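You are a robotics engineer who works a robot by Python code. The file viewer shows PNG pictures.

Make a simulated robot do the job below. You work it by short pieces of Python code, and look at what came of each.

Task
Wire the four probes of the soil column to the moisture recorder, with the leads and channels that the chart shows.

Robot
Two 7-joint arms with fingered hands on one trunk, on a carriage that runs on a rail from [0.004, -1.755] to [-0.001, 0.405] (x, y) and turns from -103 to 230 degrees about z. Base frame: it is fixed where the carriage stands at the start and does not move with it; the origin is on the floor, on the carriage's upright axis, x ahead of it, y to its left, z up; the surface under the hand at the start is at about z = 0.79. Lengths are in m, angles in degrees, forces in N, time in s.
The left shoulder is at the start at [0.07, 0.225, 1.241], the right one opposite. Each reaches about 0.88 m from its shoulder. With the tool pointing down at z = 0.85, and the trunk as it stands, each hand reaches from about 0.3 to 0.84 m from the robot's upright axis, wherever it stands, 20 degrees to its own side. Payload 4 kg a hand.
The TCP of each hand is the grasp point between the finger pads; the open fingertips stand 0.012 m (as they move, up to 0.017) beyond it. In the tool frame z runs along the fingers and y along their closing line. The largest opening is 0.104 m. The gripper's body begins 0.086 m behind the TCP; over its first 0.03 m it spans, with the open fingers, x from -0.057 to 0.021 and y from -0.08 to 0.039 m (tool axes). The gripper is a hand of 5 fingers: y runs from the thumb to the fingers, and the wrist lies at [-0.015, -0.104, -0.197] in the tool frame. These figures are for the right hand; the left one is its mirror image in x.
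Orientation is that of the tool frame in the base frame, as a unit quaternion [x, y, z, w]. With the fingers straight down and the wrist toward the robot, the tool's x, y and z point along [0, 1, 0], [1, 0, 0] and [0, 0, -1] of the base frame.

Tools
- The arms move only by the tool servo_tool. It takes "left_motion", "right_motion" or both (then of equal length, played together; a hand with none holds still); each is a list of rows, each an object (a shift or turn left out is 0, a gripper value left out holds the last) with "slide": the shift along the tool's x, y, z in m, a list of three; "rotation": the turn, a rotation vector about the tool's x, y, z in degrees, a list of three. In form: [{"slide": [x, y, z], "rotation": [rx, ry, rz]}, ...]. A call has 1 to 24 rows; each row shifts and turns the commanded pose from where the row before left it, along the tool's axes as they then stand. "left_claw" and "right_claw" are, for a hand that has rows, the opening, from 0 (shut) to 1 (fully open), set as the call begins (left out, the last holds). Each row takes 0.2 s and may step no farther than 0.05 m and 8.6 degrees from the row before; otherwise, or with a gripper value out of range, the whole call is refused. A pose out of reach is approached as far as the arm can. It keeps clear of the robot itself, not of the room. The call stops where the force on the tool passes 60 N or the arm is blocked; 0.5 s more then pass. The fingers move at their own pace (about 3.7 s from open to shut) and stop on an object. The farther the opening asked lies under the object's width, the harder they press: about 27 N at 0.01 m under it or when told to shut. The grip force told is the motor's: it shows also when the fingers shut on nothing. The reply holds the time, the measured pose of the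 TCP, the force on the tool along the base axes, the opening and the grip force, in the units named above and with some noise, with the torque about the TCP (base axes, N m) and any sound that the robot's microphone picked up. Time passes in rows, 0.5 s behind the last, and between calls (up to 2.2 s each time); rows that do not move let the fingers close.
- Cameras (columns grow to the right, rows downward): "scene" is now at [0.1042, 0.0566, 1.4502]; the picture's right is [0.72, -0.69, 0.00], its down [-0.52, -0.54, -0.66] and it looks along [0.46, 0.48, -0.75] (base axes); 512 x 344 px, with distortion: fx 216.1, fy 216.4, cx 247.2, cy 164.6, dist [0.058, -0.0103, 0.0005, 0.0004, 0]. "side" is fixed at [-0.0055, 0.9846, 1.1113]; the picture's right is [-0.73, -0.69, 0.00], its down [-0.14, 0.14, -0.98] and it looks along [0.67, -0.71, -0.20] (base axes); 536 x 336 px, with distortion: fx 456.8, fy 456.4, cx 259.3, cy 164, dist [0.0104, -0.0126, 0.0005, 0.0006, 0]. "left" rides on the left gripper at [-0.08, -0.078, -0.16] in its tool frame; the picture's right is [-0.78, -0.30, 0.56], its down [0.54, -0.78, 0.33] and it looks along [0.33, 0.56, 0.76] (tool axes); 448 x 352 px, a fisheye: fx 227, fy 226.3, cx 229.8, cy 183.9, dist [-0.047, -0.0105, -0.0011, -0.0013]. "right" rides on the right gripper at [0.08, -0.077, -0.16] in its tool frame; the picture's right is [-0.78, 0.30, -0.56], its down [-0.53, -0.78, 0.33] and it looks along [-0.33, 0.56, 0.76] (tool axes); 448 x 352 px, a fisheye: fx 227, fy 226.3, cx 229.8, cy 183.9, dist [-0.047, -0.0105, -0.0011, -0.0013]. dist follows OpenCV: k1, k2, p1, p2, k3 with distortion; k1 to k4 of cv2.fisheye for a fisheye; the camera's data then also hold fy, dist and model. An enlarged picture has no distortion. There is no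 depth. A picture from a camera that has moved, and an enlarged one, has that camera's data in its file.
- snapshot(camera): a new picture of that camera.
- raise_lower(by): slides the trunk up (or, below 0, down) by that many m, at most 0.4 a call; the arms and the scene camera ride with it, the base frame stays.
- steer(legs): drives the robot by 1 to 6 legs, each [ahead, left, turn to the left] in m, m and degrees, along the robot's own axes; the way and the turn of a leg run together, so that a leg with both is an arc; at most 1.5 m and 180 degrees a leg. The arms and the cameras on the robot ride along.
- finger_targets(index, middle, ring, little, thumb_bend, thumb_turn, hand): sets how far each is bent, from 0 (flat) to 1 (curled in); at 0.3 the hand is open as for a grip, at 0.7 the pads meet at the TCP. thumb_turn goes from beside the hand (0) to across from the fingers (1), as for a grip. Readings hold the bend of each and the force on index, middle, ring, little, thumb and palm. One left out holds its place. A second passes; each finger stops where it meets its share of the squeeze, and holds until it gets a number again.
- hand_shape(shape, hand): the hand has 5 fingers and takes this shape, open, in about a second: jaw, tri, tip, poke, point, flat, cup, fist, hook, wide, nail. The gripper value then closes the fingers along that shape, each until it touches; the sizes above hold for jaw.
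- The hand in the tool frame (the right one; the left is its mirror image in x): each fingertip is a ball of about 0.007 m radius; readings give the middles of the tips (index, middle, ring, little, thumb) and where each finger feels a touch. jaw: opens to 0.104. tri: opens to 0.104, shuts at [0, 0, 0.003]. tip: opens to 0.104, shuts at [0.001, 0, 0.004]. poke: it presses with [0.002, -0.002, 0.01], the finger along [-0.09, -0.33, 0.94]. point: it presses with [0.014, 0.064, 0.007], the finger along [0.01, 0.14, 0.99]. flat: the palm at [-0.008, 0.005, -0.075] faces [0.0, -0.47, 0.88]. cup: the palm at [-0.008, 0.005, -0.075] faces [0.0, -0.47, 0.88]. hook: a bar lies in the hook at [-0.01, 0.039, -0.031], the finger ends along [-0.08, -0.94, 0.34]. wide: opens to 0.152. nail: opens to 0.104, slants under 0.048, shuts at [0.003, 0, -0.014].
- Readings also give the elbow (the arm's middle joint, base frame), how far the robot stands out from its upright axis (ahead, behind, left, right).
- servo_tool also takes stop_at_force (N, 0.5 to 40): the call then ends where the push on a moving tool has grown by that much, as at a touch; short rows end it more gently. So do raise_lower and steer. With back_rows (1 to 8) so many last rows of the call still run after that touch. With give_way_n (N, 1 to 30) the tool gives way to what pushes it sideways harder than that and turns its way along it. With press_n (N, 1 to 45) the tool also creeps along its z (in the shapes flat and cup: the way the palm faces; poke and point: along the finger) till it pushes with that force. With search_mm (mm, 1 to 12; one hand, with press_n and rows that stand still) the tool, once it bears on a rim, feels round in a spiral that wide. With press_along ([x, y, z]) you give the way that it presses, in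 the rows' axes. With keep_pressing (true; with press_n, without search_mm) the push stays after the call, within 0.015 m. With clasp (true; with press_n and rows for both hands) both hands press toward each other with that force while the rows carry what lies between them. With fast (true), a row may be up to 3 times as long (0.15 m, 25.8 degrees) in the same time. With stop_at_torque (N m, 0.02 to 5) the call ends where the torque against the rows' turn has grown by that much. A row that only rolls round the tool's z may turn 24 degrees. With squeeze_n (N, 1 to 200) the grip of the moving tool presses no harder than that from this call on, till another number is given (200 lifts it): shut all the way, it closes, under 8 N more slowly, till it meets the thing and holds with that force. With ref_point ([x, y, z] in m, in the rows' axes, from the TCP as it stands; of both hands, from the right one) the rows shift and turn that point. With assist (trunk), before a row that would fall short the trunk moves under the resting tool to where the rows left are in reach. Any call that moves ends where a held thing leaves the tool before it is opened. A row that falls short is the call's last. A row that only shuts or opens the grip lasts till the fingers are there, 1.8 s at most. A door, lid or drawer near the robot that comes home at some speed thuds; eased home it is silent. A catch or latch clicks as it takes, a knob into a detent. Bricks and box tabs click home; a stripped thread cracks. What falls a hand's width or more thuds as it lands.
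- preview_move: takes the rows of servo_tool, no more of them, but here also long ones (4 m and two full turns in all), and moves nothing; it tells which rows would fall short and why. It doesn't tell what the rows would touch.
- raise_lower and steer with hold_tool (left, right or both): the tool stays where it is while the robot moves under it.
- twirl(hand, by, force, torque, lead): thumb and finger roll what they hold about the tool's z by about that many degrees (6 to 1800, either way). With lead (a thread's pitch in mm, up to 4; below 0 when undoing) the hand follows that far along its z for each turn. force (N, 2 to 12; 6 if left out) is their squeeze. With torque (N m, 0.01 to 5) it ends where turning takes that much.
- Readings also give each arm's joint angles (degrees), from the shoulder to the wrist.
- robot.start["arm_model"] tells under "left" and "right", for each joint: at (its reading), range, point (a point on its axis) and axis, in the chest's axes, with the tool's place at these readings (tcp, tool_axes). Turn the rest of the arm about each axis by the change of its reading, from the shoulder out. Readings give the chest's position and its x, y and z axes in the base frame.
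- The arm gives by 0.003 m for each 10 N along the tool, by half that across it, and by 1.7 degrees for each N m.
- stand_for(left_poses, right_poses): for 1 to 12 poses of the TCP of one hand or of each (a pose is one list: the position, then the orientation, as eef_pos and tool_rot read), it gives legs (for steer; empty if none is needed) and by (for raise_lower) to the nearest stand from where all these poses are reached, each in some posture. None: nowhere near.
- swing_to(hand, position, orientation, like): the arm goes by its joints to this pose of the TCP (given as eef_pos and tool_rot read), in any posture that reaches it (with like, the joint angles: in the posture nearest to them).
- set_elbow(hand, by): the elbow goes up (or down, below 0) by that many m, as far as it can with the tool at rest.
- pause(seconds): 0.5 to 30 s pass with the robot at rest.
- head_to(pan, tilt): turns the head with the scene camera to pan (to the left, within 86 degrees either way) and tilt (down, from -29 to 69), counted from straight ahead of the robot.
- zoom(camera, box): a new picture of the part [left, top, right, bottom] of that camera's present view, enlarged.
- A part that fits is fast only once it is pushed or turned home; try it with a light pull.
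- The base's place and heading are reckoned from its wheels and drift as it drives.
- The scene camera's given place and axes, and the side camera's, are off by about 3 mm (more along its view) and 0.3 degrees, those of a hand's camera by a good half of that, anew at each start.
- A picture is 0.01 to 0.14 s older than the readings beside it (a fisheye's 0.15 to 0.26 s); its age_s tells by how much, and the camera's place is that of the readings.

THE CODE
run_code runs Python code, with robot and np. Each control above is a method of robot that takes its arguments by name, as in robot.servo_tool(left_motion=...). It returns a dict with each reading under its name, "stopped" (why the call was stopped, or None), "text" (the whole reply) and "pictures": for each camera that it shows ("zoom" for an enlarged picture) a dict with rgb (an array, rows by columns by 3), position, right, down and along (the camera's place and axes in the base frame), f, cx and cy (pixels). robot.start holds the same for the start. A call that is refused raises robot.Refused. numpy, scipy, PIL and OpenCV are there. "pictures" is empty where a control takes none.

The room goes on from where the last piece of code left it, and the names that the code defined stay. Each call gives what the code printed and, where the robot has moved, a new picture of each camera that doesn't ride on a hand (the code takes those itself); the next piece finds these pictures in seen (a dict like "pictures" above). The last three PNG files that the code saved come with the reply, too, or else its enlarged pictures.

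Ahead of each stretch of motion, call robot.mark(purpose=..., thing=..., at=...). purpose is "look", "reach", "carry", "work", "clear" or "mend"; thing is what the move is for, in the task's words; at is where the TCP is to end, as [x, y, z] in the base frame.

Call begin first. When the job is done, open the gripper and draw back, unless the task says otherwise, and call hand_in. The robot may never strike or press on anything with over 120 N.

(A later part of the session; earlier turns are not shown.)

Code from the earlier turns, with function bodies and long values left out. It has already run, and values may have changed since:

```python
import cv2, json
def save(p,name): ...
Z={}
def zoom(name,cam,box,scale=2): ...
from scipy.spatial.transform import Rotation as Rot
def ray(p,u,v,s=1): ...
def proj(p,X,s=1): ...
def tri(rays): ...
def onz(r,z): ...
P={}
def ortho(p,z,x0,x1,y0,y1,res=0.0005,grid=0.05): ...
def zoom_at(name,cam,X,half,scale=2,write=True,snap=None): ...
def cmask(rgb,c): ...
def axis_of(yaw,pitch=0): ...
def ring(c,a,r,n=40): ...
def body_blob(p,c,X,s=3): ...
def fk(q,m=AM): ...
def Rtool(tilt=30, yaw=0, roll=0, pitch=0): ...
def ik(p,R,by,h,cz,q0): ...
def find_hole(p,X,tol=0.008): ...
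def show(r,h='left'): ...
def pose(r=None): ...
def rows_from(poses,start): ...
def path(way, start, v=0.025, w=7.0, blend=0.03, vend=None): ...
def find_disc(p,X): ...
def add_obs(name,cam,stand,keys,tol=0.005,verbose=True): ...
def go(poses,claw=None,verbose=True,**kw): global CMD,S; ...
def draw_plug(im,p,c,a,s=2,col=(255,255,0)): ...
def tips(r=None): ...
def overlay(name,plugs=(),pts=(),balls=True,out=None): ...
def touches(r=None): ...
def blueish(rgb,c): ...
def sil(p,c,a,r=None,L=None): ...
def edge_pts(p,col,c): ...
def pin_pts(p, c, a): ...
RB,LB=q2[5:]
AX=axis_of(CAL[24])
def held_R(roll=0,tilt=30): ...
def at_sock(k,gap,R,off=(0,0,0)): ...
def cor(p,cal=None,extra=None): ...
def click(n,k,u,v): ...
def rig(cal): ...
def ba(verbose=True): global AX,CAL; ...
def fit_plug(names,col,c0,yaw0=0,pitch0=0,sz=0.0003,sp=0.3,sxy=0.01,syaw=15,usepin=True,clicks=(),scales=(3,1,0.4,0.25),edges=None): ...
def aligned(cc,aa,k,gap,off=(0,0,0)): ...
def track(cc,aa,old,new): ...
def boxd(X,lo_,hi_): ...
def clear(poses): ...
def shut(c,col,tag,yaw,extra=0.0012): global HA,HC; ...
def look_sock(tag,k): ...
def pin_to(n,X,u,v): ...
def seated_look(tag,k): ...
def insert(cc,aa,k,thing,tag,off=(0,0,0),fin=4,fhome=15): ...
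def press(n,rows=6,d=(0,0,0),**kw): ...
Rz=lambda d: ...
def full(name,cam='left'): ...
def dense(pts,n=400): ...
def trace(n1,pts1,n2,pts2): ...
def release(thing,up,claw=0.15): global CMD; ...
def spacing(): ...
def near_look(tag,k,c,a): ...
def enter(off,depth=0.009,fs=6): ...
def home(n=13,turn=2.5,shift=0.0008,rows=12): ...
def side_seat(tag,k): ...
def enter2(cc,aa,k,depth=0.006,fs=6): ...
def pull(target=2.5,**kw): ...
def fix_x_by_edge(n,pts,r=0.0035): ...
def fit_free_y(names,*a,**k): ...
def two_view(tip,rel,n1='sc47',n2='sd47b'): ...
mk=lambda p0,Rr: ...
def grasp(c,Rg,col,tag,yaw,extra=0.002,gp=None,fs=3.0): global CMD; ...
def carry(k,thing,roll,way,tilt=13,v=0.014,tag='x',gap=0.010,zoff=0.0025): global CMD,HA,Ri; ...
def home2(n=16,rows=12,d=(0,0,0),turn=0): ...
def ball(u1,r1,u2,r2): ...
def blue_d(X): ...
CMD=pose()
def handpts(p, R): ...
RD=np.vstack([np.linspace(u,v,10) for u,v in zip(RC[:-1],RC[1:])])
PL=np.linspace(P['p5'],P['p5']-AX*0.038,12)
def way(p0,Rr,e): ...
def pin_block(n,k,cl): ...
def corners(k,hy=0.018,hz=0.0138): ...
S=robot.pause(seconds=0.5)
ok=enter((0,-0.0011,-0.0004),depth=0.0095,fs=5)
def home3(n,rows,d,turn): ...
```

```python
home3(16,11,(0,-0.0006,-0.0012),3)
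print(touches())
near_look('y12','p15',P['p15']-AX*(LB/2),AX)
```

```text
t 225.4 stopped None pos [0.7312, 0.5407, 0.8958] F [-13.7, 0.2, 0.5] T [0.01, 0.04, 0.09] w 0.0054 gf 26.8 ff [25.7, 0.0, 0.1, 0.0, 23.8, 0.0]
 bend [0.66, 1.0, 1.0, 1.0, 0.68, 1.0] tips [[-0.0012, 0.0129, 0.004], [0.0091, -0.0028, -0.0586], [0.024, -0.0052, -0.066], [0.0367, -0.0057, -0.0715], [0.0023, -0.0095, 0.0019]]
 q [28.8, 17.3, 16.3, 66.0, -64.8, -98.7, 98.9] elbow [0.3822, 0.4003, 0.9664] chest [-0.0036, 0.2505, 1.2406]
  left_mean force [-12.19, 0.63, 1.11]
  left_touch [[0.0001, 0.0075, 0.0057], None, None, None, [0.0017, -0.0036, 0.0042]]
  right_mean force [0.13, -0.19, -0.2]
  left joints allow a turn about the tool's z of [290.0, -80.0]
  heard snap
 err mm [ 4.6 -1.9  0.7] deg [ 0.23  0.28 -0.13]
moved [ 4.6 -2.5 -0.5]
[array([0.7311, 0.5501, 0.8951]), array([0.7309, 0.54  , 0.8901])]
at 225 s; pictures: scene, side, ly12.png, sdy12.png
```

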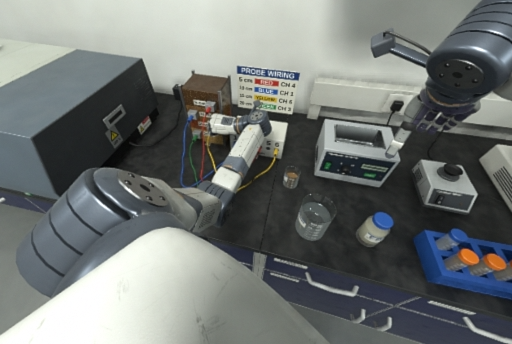

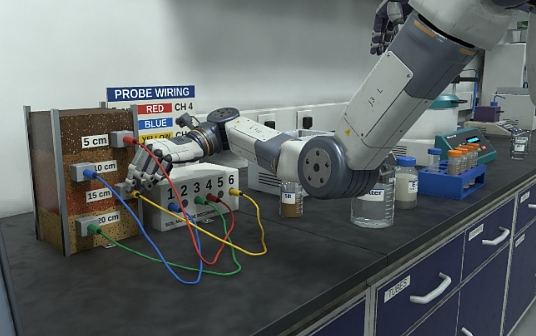

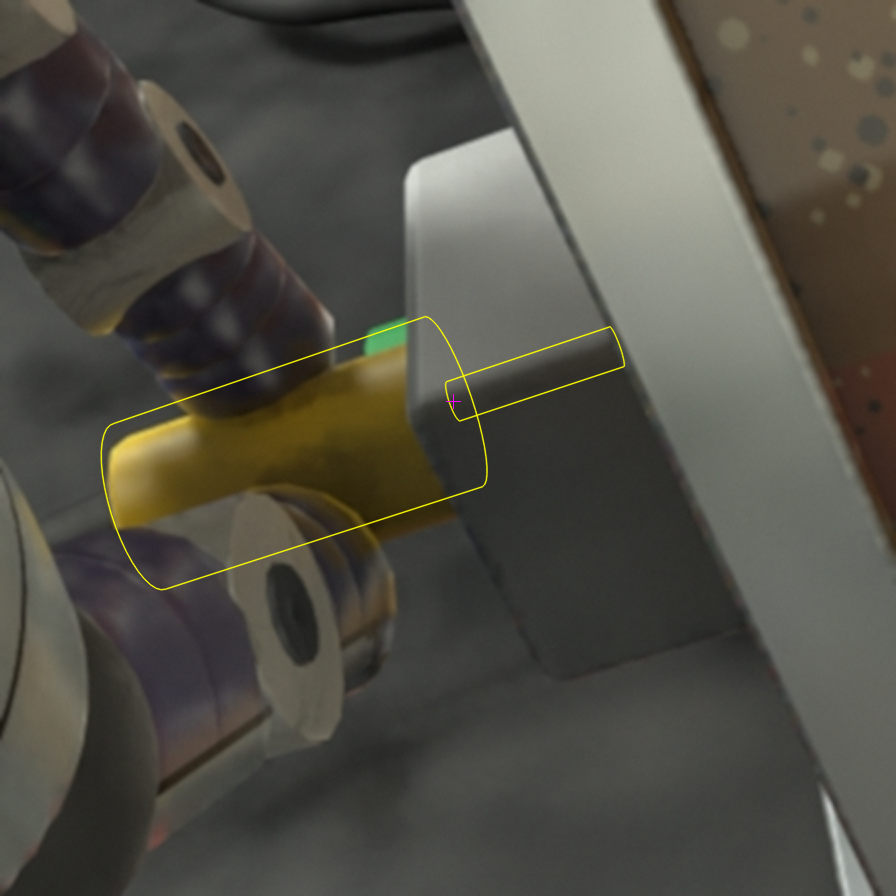

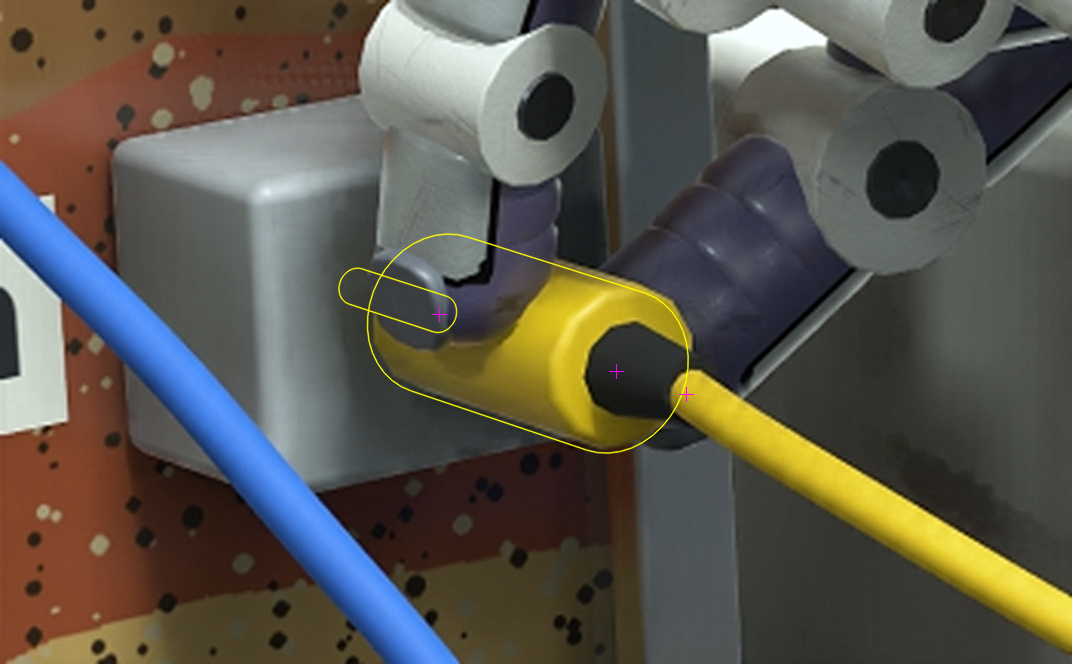

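```python
st=pose()[0]; p0,Rr=CMD; yv=Rr[:,1]-AX*(Rr[:,1]@AX); yv/=np.linalg.norm(yv); nv=np.cross(AX,yv)
d=(13.7+6.5)/1.75*1e-3
ps=[(p0+(-AX*d-nv*0.0008+yv*0.0008)*f,Rot.from_rotvec(nv*np.radians(-7*f)).as_matrix()@Rr) for f in (0.45,0.8,1,1,1)]
go(ps); print((pose()[0]-st)*1000,touches())
side_seat('y13','p15')
```

```text
t 226.9 stopped None pos [0.7264, 0.5393, 0.8992] F [-0.4, -5.2, 8.2] T [0.08, 0.02, 0.02] w 0.0053 gf 4.8 ff [0.0, 0.0, 0.1, 0.0, 0.0, 0.0]
 bend [0.71, 1.0, 1.0, 1.0, 0.7, 1.0] tips [[-0.0019, 0.0066, 0.0017], [0.0091, -0.0013, -0.0579], [0.0252, -0.0053, -0.0653], [0.037, -0.0057, -0.0703], [-0.0049, -0.0023, -0.0003]]
 q [24.3, 17.3, 16.0, 73.9, -62.4, -96.5, 91.2] elbow [0.3613, 0.4134, 0.9539] chest [-0.0028, 0.2502, 1.2414]
  left_mean force [0.37, -2.13, 5.54]
  right_mean force [-0.29, 0.02, 0.21]
  left joints allow a turn about the tool's z of [300.0, -90.0]
 err mm [ 6.7 -2.4  3.7] deg [ 0.07 -0.53 -0.46]
Traceback (most recent call last):
  File "code124", line 4, in <module>
    go(ps); print((pose()[0]-st)*1000,touches())
                                      ~~~~~~~^^
  File "code17", line 9, in touches
    r=r or S; p,R=pose(r); t=r.get('left_touch'); return [None if t[i] is None else p+R@np.array(t[i]) for i in (0,4)]
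                                                                  ~^^^
TypeError: 'NoneType' object is not subscriptable
at 227 s; pictures: scene, side
```

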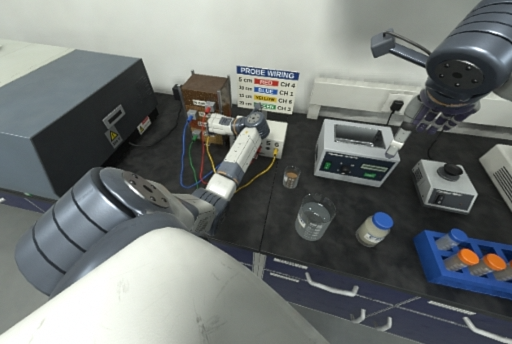

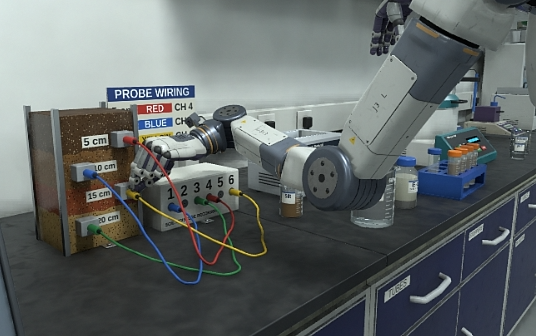

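```python
side_seat('y13','p15')
p0,Rr=pose(); b=CMD[0]
robot.mark(purpose='clear',thing='yellow plug in the 15 cm probe',at=(p0+nv*0.003).tolist())
go([(b+nv*0.0045+AX*0.0005,CMD[1]),(b+nv*0.0075+AX*0.001,CMD[1])],claw=0.17,squeeze_n=12)
side_seat('y14','p15'); cs=P['p15']-AX*LB/2
zoom_at('ly14','left',cs+[0.008,0,0],42); overlay('ly14',[(cs,AX)],[P['p15']])
```

```text
t 227.9 stopped None pos [0.7255, 0.5371, 0.9012] F [0.1, 0.1, 0.5] T [0.0, 0.02, -0.03] w 0.0162 gf 0.0 ff [0.1, 0.0, 0.0, 0.0, 0.1, 0.1]
 bend [0.62, 0.93, 0.95, 0.96, 0.64, 1.0] tips [[0.0004, 0.0159, 0.0041], [0.0094, -0.0037, -0.047], [0.0253, -0.0072, -0.0553], [0.0369, -0.0075, -0.0629], [0.0005, -0.0175, 0.0028]]
 q [24.6, 17.1, 15.9, 74.1, -62.5, -97.0, 90.7] elbow [0.362, 0.4143, 0.9562] chest [-0.0003, 0.2501, 1.2407]
  left joints allow a turn about the tool's z of [300.0, -90.0]
 err mm [ 4.8 -0.6 -0.7] deg [-0.17 -0.18 -0.39]
at 228 s; pictures: scene, side, sdy13.png, sdy14.png, ly14.png
```

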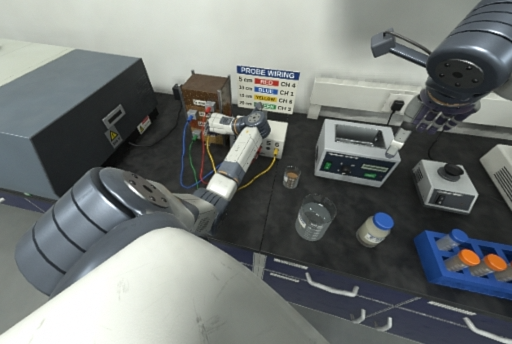

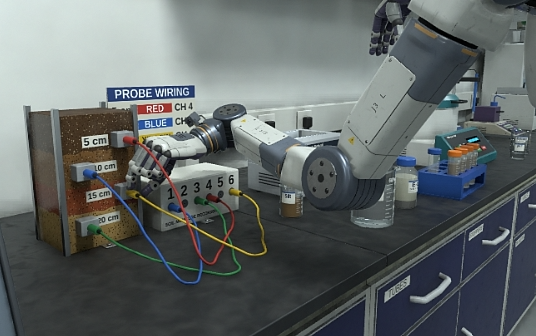

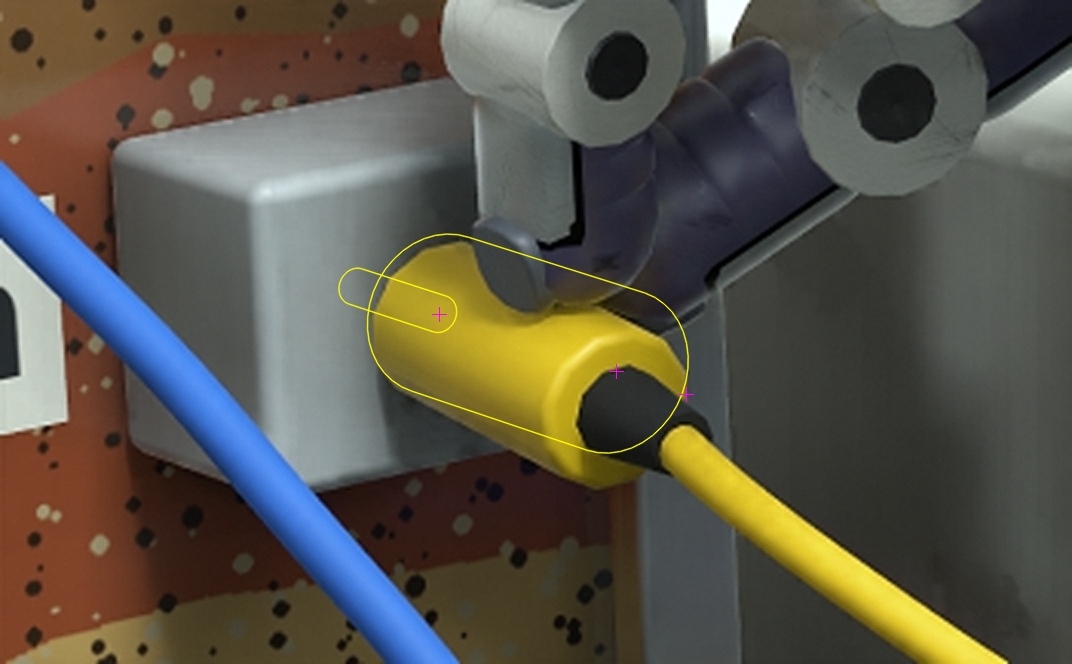

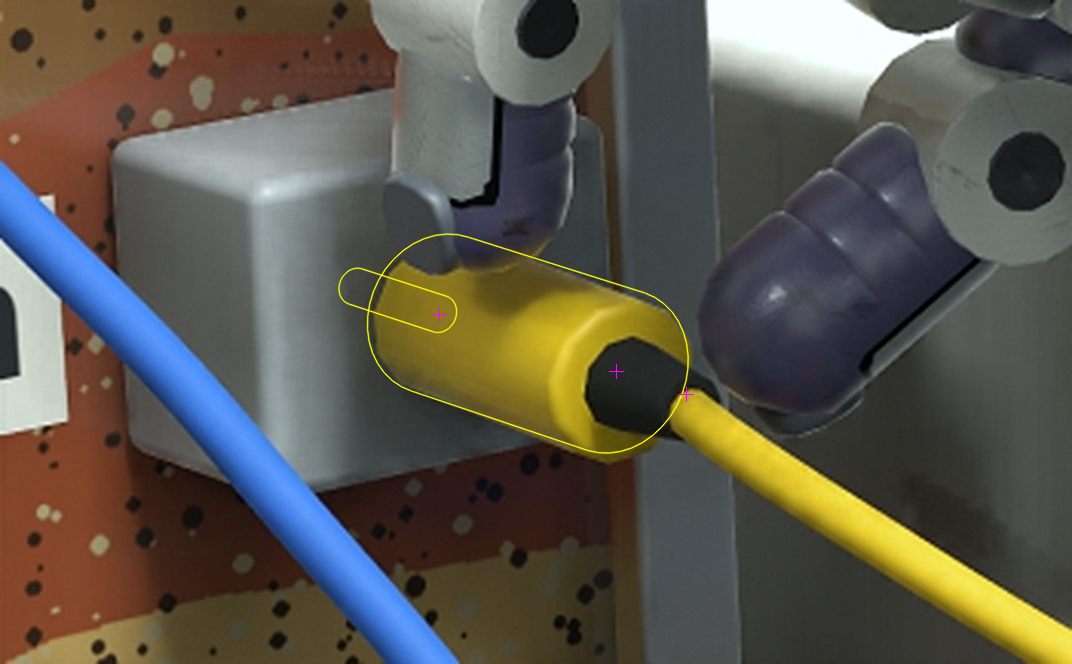

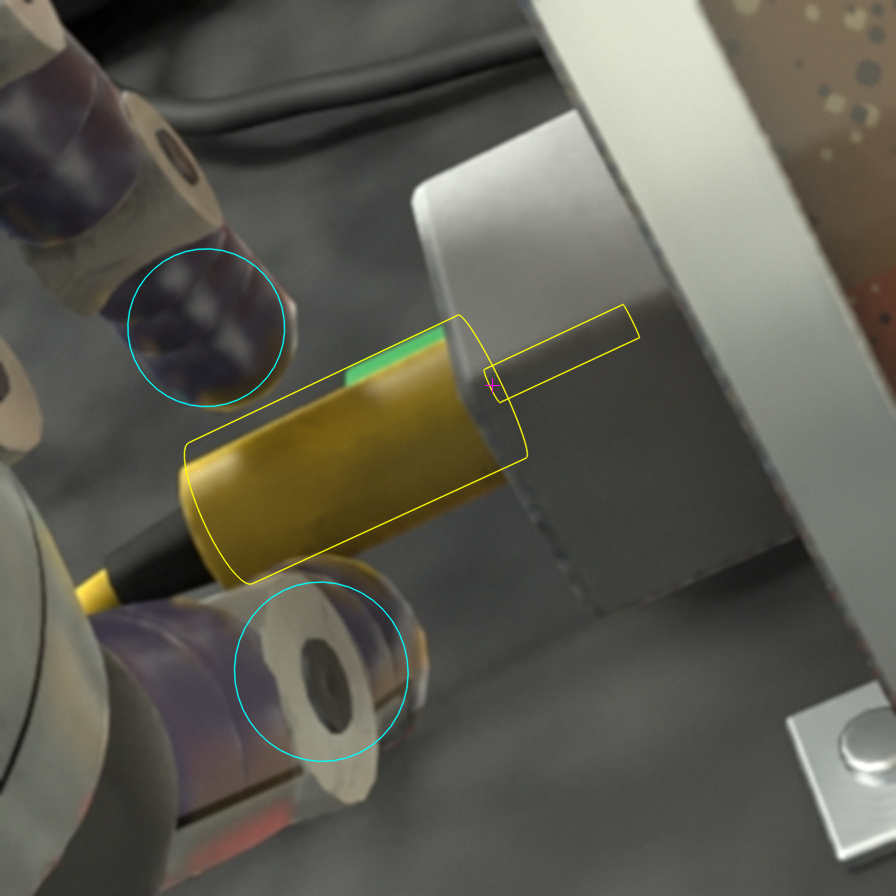

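```python
CMD=pose(); Rr=CMD[1]
t=np.array(S['left_fingertips']); mid=(t[0]+t[4])/2
cs=P['p15']-AX*(LB/2+0.0015)+np.array([0,-0.0006,-0.0005])
g=cs-nv*0.0022-Rr@np.array([0,-0.0005,0.0033]); print((g-CMD[0])*1000)
robot.mark(purpose='mend',thing='yellow plug in the 15 cm probe',at=g.tolist())
clear([(g+AX*0.004,Rr)])
go(path([(g,Rr)],CMD,v=0.004,w=3,blend=0.002),stop_at_force=4)
print(tips())
if not S['stopped']:
    go([CMD]*4,claw=0.0,squeeze_n=200); print(tips(),S.get('left_touch'))
side_seat('y15','p15')
```

```text
[ 4.5311 10.5724 -9.9194]
[(('knuck', 'p5'), 0.004), (('knuck', 'col'), 0.021), (('knuck', 'rec'), 0.039), (('cuff', 'col'), 0.048)]
t 229.2 stopped None pos [0.7302, 0.5485, 0.8907] F [0.2, -0.1, 0.1] T [0.0, 0.02, -0.02] w 0.0157 gf 0.1 ff [0.0, 0.0, 0.0, 0.0, 0.1, 0.0]
 bend [0.62, 0.93, 0.95, 0.96, 0.64, 1.0] tips [[0.0004, 0.0159, 0.0041], [0.0094, -0.0037, -0.047], [0.0253, -0.0072, -0.0553], [0.0369, -0.0075, -0.0629], [0.0005, -0.0175, 0.0028]]
 q [24.5, 17.9, 16.6, 71.8, -61.8, -95.2, 92.1] elbow [0.3661, 0.4194, 0.956] chest [-0.0002, 0.2503, 1.2407]
  left joints allow a turn about the tool's z of [290.0, -90.0]
 err mm [ 0.2  0.8 -0.6] deg [-0.11  0.   -0.01]
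[[0.7303 0.5642 0.8956]
 [0.7307 0.5351 0.8791]]
t 231.6 stopped None pos [0.7303, 0.55, 0.8894] F [-1.5, 0.2, -0.7] T [0.0, 0.01, 0.05] w 0.0042 gf 11.8 ff [10.4, 0.0, 0.1, 0.1, 11.8, 0.0]
 bend [0.69, 1.0, 1.0, 1.0, 0.68, 1.0] tips [[-0.0023, 0.0079, 0.0048], [0.0079, -0.0021, -0.0585], [0.0252, -0.0058, -0.0664], [0.037, -0.0065, -0.0697], [-0.0004, -0.0118, 0.0027]]
 q [24.5, 17.9, 16.7, 71.7, -61.8, -95.1, 92.2] elbow [0.3661, 0.4194, 0.956] chest [0.0001, 0.2505, 1.2407]
  left_mean force [-0.63, 0.27, 0.03]
  left_touch [[-0.0025, 0.0046, 0.0008], None, None, None, [-0.0002, -0.0083, -0.0002]]
  right_mean force [0.03, -0.1, 0.13]
  left joints allow a turn about the tool's z of [290.0, -90.0]
 err mm [ 0.3  2.3 -1.9] deg [-0.01 -0.03  0.11]
[[0.7333 0.559  0.89  ]
 [0.7315 0.5414 0.881 ]] [[-0.0025, 0.0046, 0.0008], None, None, None, [-0.0002, -0.0083, -0.0002]]
at 232 s; pictures: scene, side, sdy15.png
```

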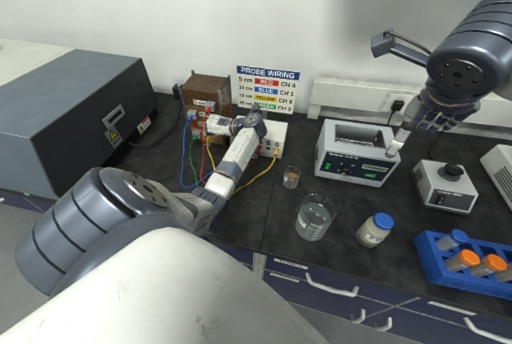

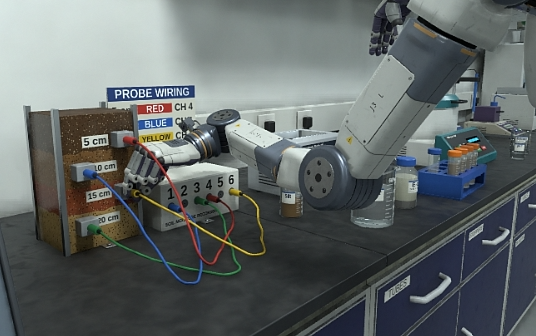

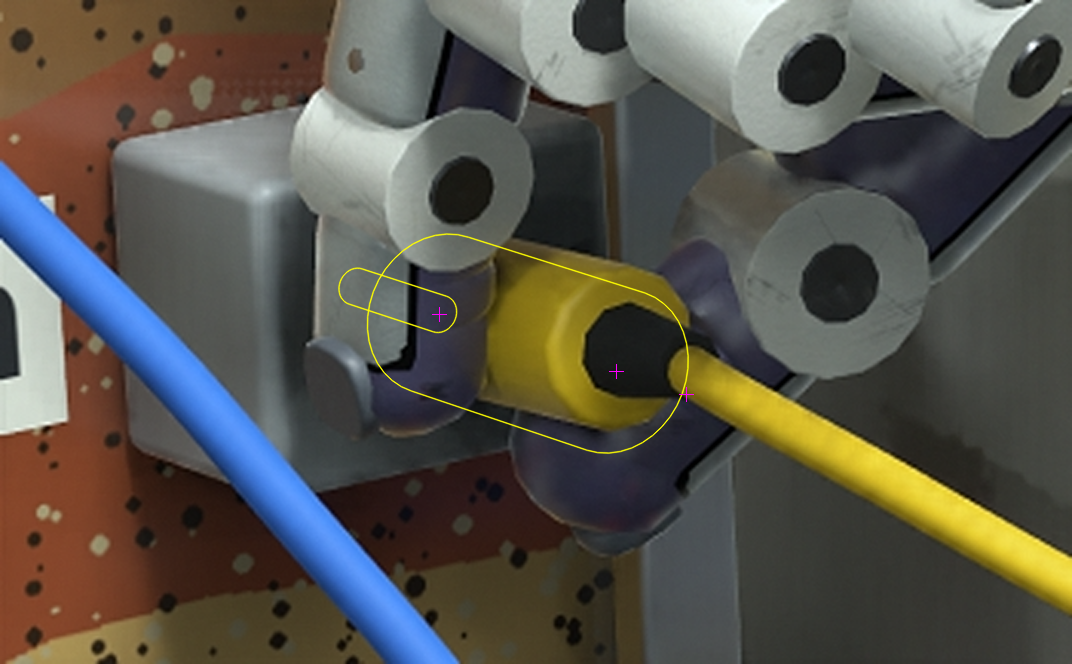

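```python
robot.mark(purpose='work',thing='yellow plug into the 15 cm probe',at=pose()[0].tolist())
home3(12,7,(0,-0.0008,-0.0012),2)
side_seat('y16','p15')
st=pose()[0]; p0,Rr=CMD; F=-S['left_ft_force'][0]; d=(F+5.0)/1.75*1e-3
assert 4<F<16 and S['left_finger forces'][0]>6
ps=[(p0+(-AX*d+yv*0.0005)*f,Rot.from_rotvec(nv*np.radians(-3*f)).as_matrix()@Rr) for f in (0.45,0.8,1,1,1)]
go(ps); print((pose()[0]-st)*1000)
side_seat('y17','p15')
```

```text
t 233.3 stopped None pos [0.7343, 0.549, 0.8879] F [-9.4, 2.1, -1.2] T [0.05, -0.02, 0.05] w 0.0045 gf 27.5 ff [23.1, 0.1, 0.1, 0.0, 25.7, 0.0]
 bend [0.7, 1.0, 1.0, 1.0, 0.67, 1.0] tips [[-0.0017, 0.0075, 0.0025], [0.0079, -0.0029, -0.0593], [0.0256, -0.0043, -0.0649], [0.037, -0.0065, -0.0697], [0.0034, -0.0086, 0.001]]
 q [26.4, 18.0, 16.6, 68.3, -62.9, -95.7, 94.7] elbow [0.3746, 0.4103, 0.9579] chest [-0.0007, 0.2518, 1.2407]
  left_mean force [-8.34, 1.17, -1.31]
  left_touch [[-0.0018, 0.0053, -0.0007], None, None, None, [0.0026, -0.0062, -0.0025]]
  right_mean force [0.11, -0.13, -0.02]
  left joints allow a turn about the tool's z of [290.0, -80.0]
 err mm [ 4.3  2.1 -2.2] deg [0.12 0.44 0.42]
moved [ 4.  -1.  -1.5]
t 234.4 stopped None pos [0.7316, 0.5493, 0.8883] F [2.8, 2.0, -0.5] T [-0.03, 0.04, 0.02] w 0.0043 gf 27.1 ff [23.3, 0.1, 0.1, 0.0, 24.2, 0.0]
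 bend [0.7, 1.0, 1.0, 1.0, 0.68, 1.0] tips [[-0.002, 0.0072, 0.0035], [0.0079, -0.0029, -0.0593], [0.0256, -0.0043, -0.0649], [0.037, -0.0065, -0.0697], [-0.0009, -0.0101, 0.0019]]
 q [24.0, 17.9, 16.7, 72.2, -61.7, -94.7, 91.6] elbow [0.3619, 0.4145, 0.9554] chest [0.0009, 0.2506, 1.241]
  left_mean force [2.95, 1.64, -1.05]
  left_touch [[-0.0019, 0.0044, -0.0009], None, None, None, [-0.0009, -0.0071, -0.0024]]
  right_mean force [0.06, -0.28, 0.02]
  left joints allow a turn about the tool's z of [290.0, -90.0]
 err mm [ 5.5 -0.1  0.1] deg [-0.06 -0.54 -0.28]
[-2.7  0.3  0.4]
at 234 s; pictures: scene, side, sdy16.png, sdy17.png
```

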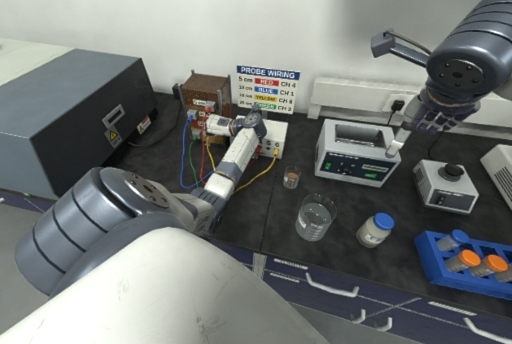

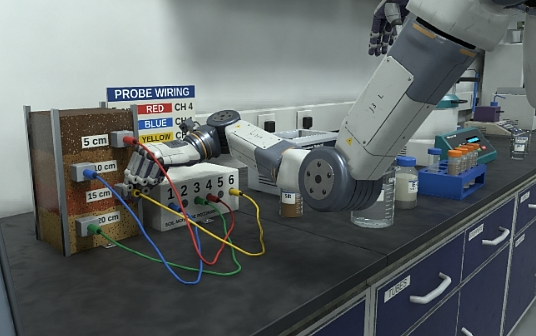

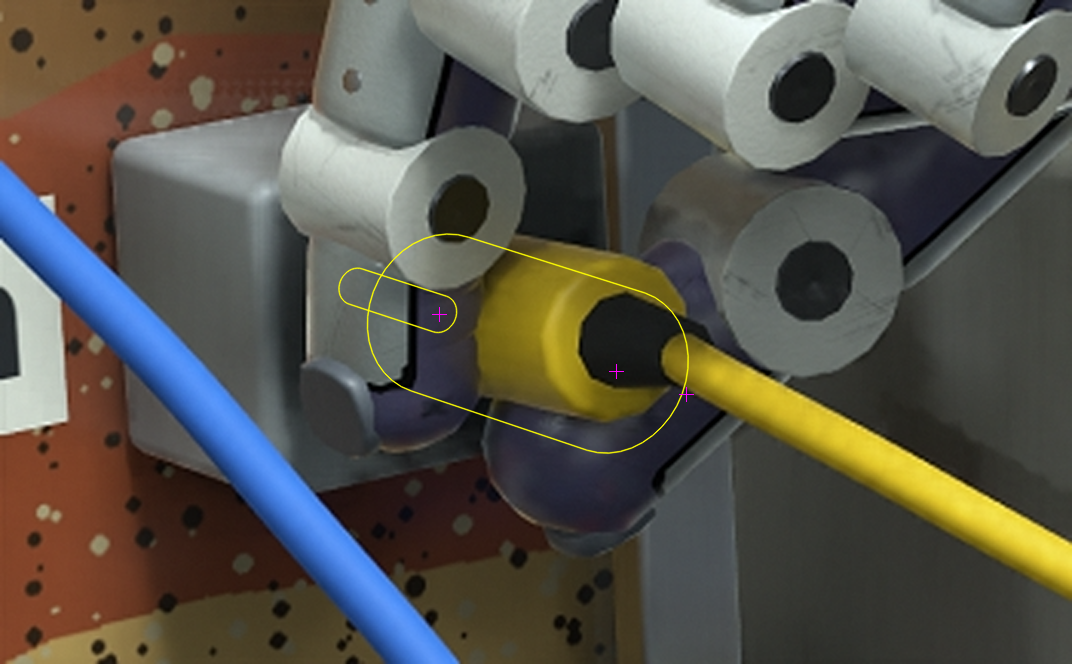

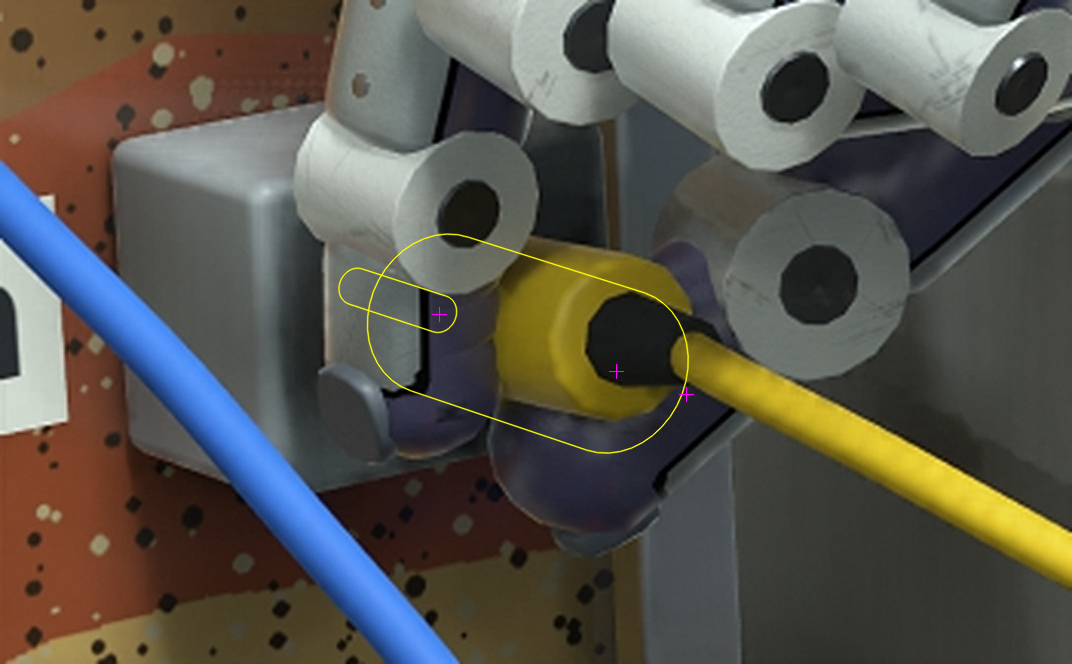

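```python
p0,Rr=CMD
robot.mark(purpose='clear',thing='yellow plug in the 15 cm probe',at=[0.56,0.40,1.04])
d=AX*0.0035-nv*0.0022-yv*0.0005
go([(p0+d*0.6,Rr),(p0+d,Rr)],verbose=False)
side_seat('y18','p15'); print(S['left_ft_force'])
go([(CMD[0]-AX*0.0012,Rr)]*2,claw=0.22,squeeze_n=12)
side_seat('y19','p15'); cs=P['p15']-AX*LB/2
zoom_at('ly19','left',cs+[0.008,0,0],42); overlay('ly19',[(cs,AX)],[P['p15']])
```

```text
[-4.6, 1.6, 0.3]
t 237.1 stopped None pos [0.7336, 0.5514, 0.8866] F [0.6, 0.1, 0.4] T [-0.02, 0.04, -0.01] w 0.0236 gf 0.1 ff [0.0, 0.0, 0.0, 0.1, 0.0, 0.0]
 bend [0.61, 0.94, 0.95, 0.96, 0.61, 1.0] tips [[-0.0005, 0.0182, 0.0038], [0.0098, -0.0038, -0.0497], [0.025, -0.0065, -0.0557], [0.0366, -0.0086, -0.0622], [0.0001, -0.0189, 0.0029]]
 q [24.5, 18.0, 16.7, 71.0, -61.7, -94.3, 92.2] elbow [0.3636, 0.4167, 0.9578] chest [-0.0002, 0.2509, 1.2411]
  left joints allow a turn about the tool's z of [290.0, -90.0]
 err mm [5.2 1.3 0.6] deg [-0.18 -0.67 -0.21]
at 237 s; pictures: scene, side, sdy18.png, sdy19.png, ly19.png
```

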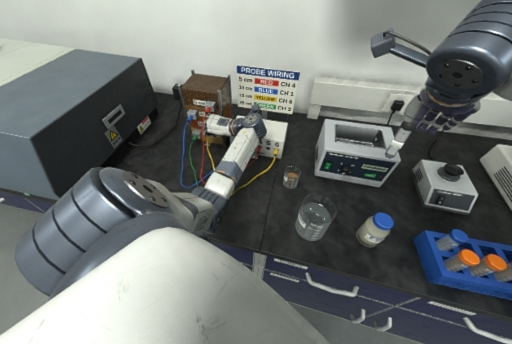

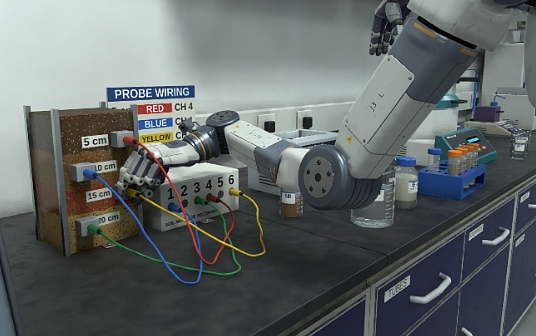

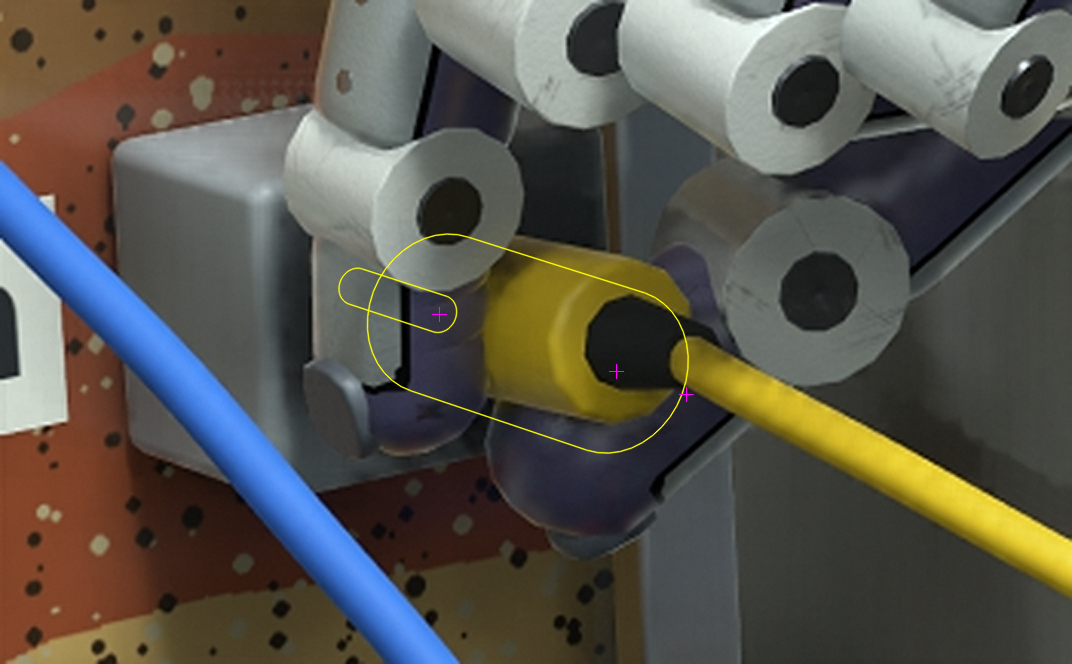

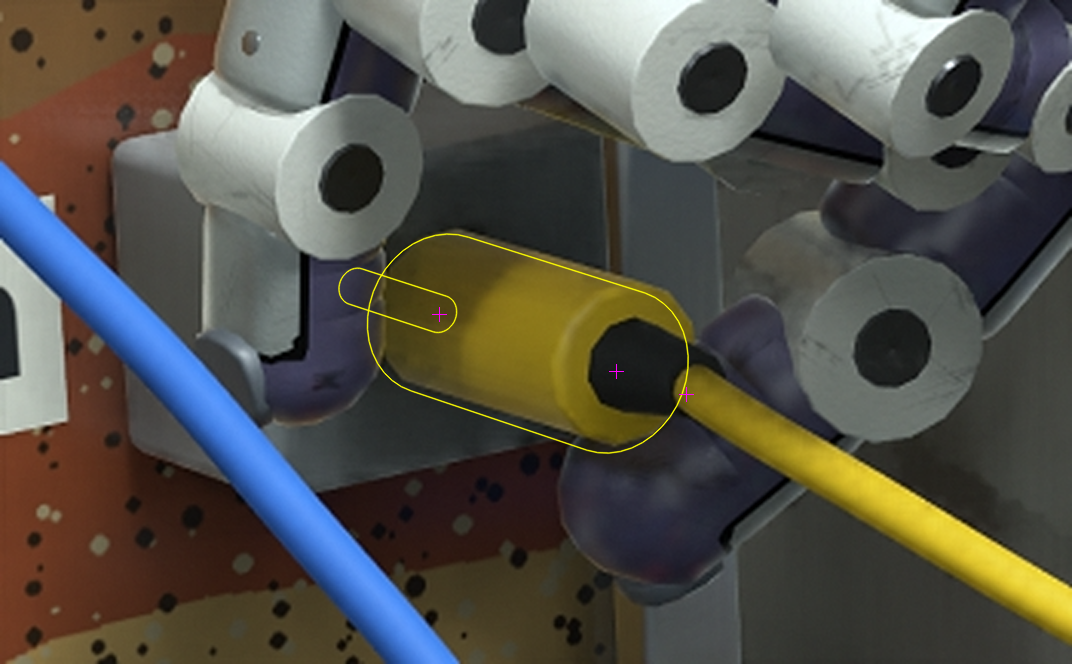

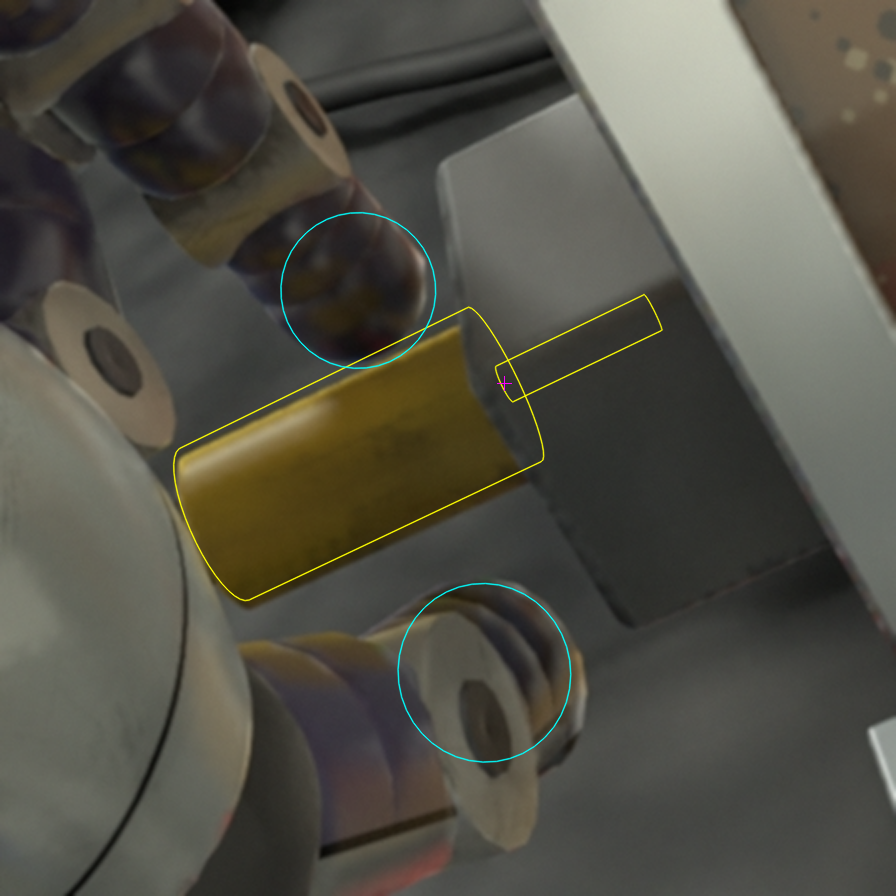

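```python
CMD=pose(); p0,Rr=CMD
R2=Rtool(13,0,15)
way=[(p0+nv*0.022-AX*0.003,Rr),(p0+[-0.012,-0.065,0.028],Rr),(np.array([0.665,0.41,0.965]),Rtool(13,0,25)),(np.array([0.56,0.40,1.04]),R2)]
ps=path(way,CMD,v=0.016,w=5,blend=0.016)
for p,R in ps[:14]:
    X,r=handpts(p,R)
    print(np.round(p,3),'cord %.3f plug %.3f'%((np.linalg.norm(X[:,None]-RD[None,:70],axis=2)-r[:,None]).min(),(np.linalg.norm(X[:,None]-PL[None],axis=2)-r[:,None]).min()-0.007),
      'tips',np.round([np.linalg.norm((p+R@np.array(S['left_fingertips'][i])-P['p15'])[1:])-0.014 for i in (0,4)],4))
m=clear(ps)
t=robot.preview_move(left_motion=rows_from(ps,CMD))['text']; print(t[:80],len(ps))
mp=min((np.linalg.norm(handpts(p,R)[0][:,None]-PL[None],axis=2)-handpts(p,R)[1][:,None]).min()-0.007 for p,R in ps)
assert m>0.002 and mp>0.003 and t.startswith('every')
go(ps,claw=1.0)
```

```text
[0.733 0.548 0.893] cord 0.009 plug 0.013 tips [0.0046 0.0046]
[0.73  0.538 0.904] cord 0.012 plug 0.013 tips [0.0075 0.0112]
[0.728 0.523 0.908] cord 0.020 plug 0.023 tips [0.0113 0.026 ]
[0.725 0.508 0.911] cord 0.032 plug 0.035 tips [0.0216 0.0419]
[0.723 0.493 0.914] cord 0.042 plug 0.048 tips [0.0346 0.0573]
[0.717 0.48  0.919] cord 0.051 plug 0.058 tips [0.0479 0.0709]
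[0.708 0.468 0.926] cord 0.059 plug 0.065 tips [0.0612 0.0839]
[0.7   0.457 0.934] cord 0.069 plug 0.073 tips [0.0742 0.0967]
[0.692 0.446 0.941] cord 0.081 plug 0.083 tips [0.0871 0.1096]
[0.684 0.435 0.948] cord 0.091 plug 0.093 tips [0.1005 0.1231]
[0.675 0.424 0.956] cord 0.101 plug 0.104 tips [0.1134 0.1362]
[0.667 0.413 0.963] cord 0.111 plug 0.116 tips [0.1266 0.1496]
[0.655 0.409 0.972] cord 0.115 plug 0.124 tips [0.1343 0.1569]
[0.643 0.408 0.981] cord 0.118 plug 0.130 tips [0.1403 0.1622]
[(('knuck', 'p5'), 0.004), (('knuck', 'col'), 0.022), (('knuck', 'rec'), 0.041), (('cuff', 'col'), 0.05)]
every row is in reach
left fingertips at the last pose, as now bent (base frame) 21
t 241.8 stopped None pos [0.5591, 0.3981, 1.0409] F [0.3, -1.3, -0.3] T [-0.02, -0.04, 0.05] w 0.0918 gf 0.0 ff [0.1, 0.1, 0.0, 0.0, 0.0, 0.0]
 bend [0.31, 0.93, 0.95, 0.96, 0.34, 0.98] tips [[-0.0004, 0.0581, 0.0021], [0.0089, -0.0042, -0.0486], [0.025, -0.0065, -0.0557], [0.0366, -0.0086, -0.0622], [0.0002, -0.06, 0.0008]]
 q [26.5, -8.0, 12.6, 120.9, -83.8, -115.1, 56.0] elbow [0.2977, 0.2765, 0.9475] chest [-0.0002, 0.2509, 1.241]
  left joints allow a turn about the tool's z of [80.0, -10.0]
 err mm [-0.9 -1.9  0.9] deg [ 0.39  0.04 -0.09]
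at 242 s; pictures: scene, side
```

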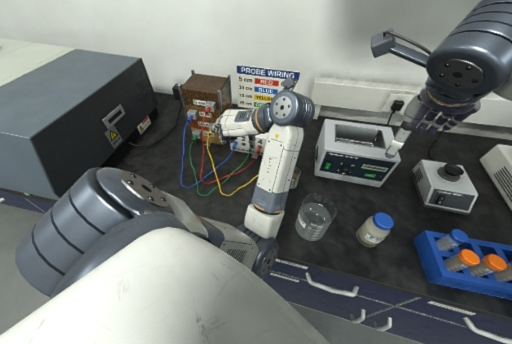

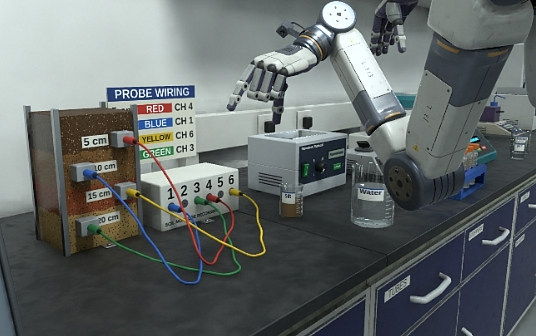

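```python
def tile(ks,name):
    T=[]
    for k in ks:
        cs=P[k]-AX*LB/2; zoom_at('f_'+k,'side',cs,22,write=False)
        if k.startswith('ch'): Z['f_'+k]['cx']-=0.5; Z['f_'+k]['cy']+=0.5
        p=cor(Z['f_'+k]); im=p['rgb'].copy(); im=cv2.resize(im,None,fx=2,fy=2,interpolation=cv2.INTER_CUBIC); draw_plug(im,p,cs,AX)
        im=im[110:560,230:840].copy(); cv2.putText(im,k,(10,30),0,1,(255,0,255),2); T.append(im)
    save(np.vstack([np.hstack(T[:2]),np.hstack(T[2:])]),name)
tile(['p5','p10','p15','p20'],'fin_p.png'); tile(['ch1','ch3','ch4','ch6'],'fin_c.png')
zoom('fin_all','side',[20,80,340,290]);
```

```text
at 254 s; pictures: fin_p.png, fin_c.png, fin_all.png
```

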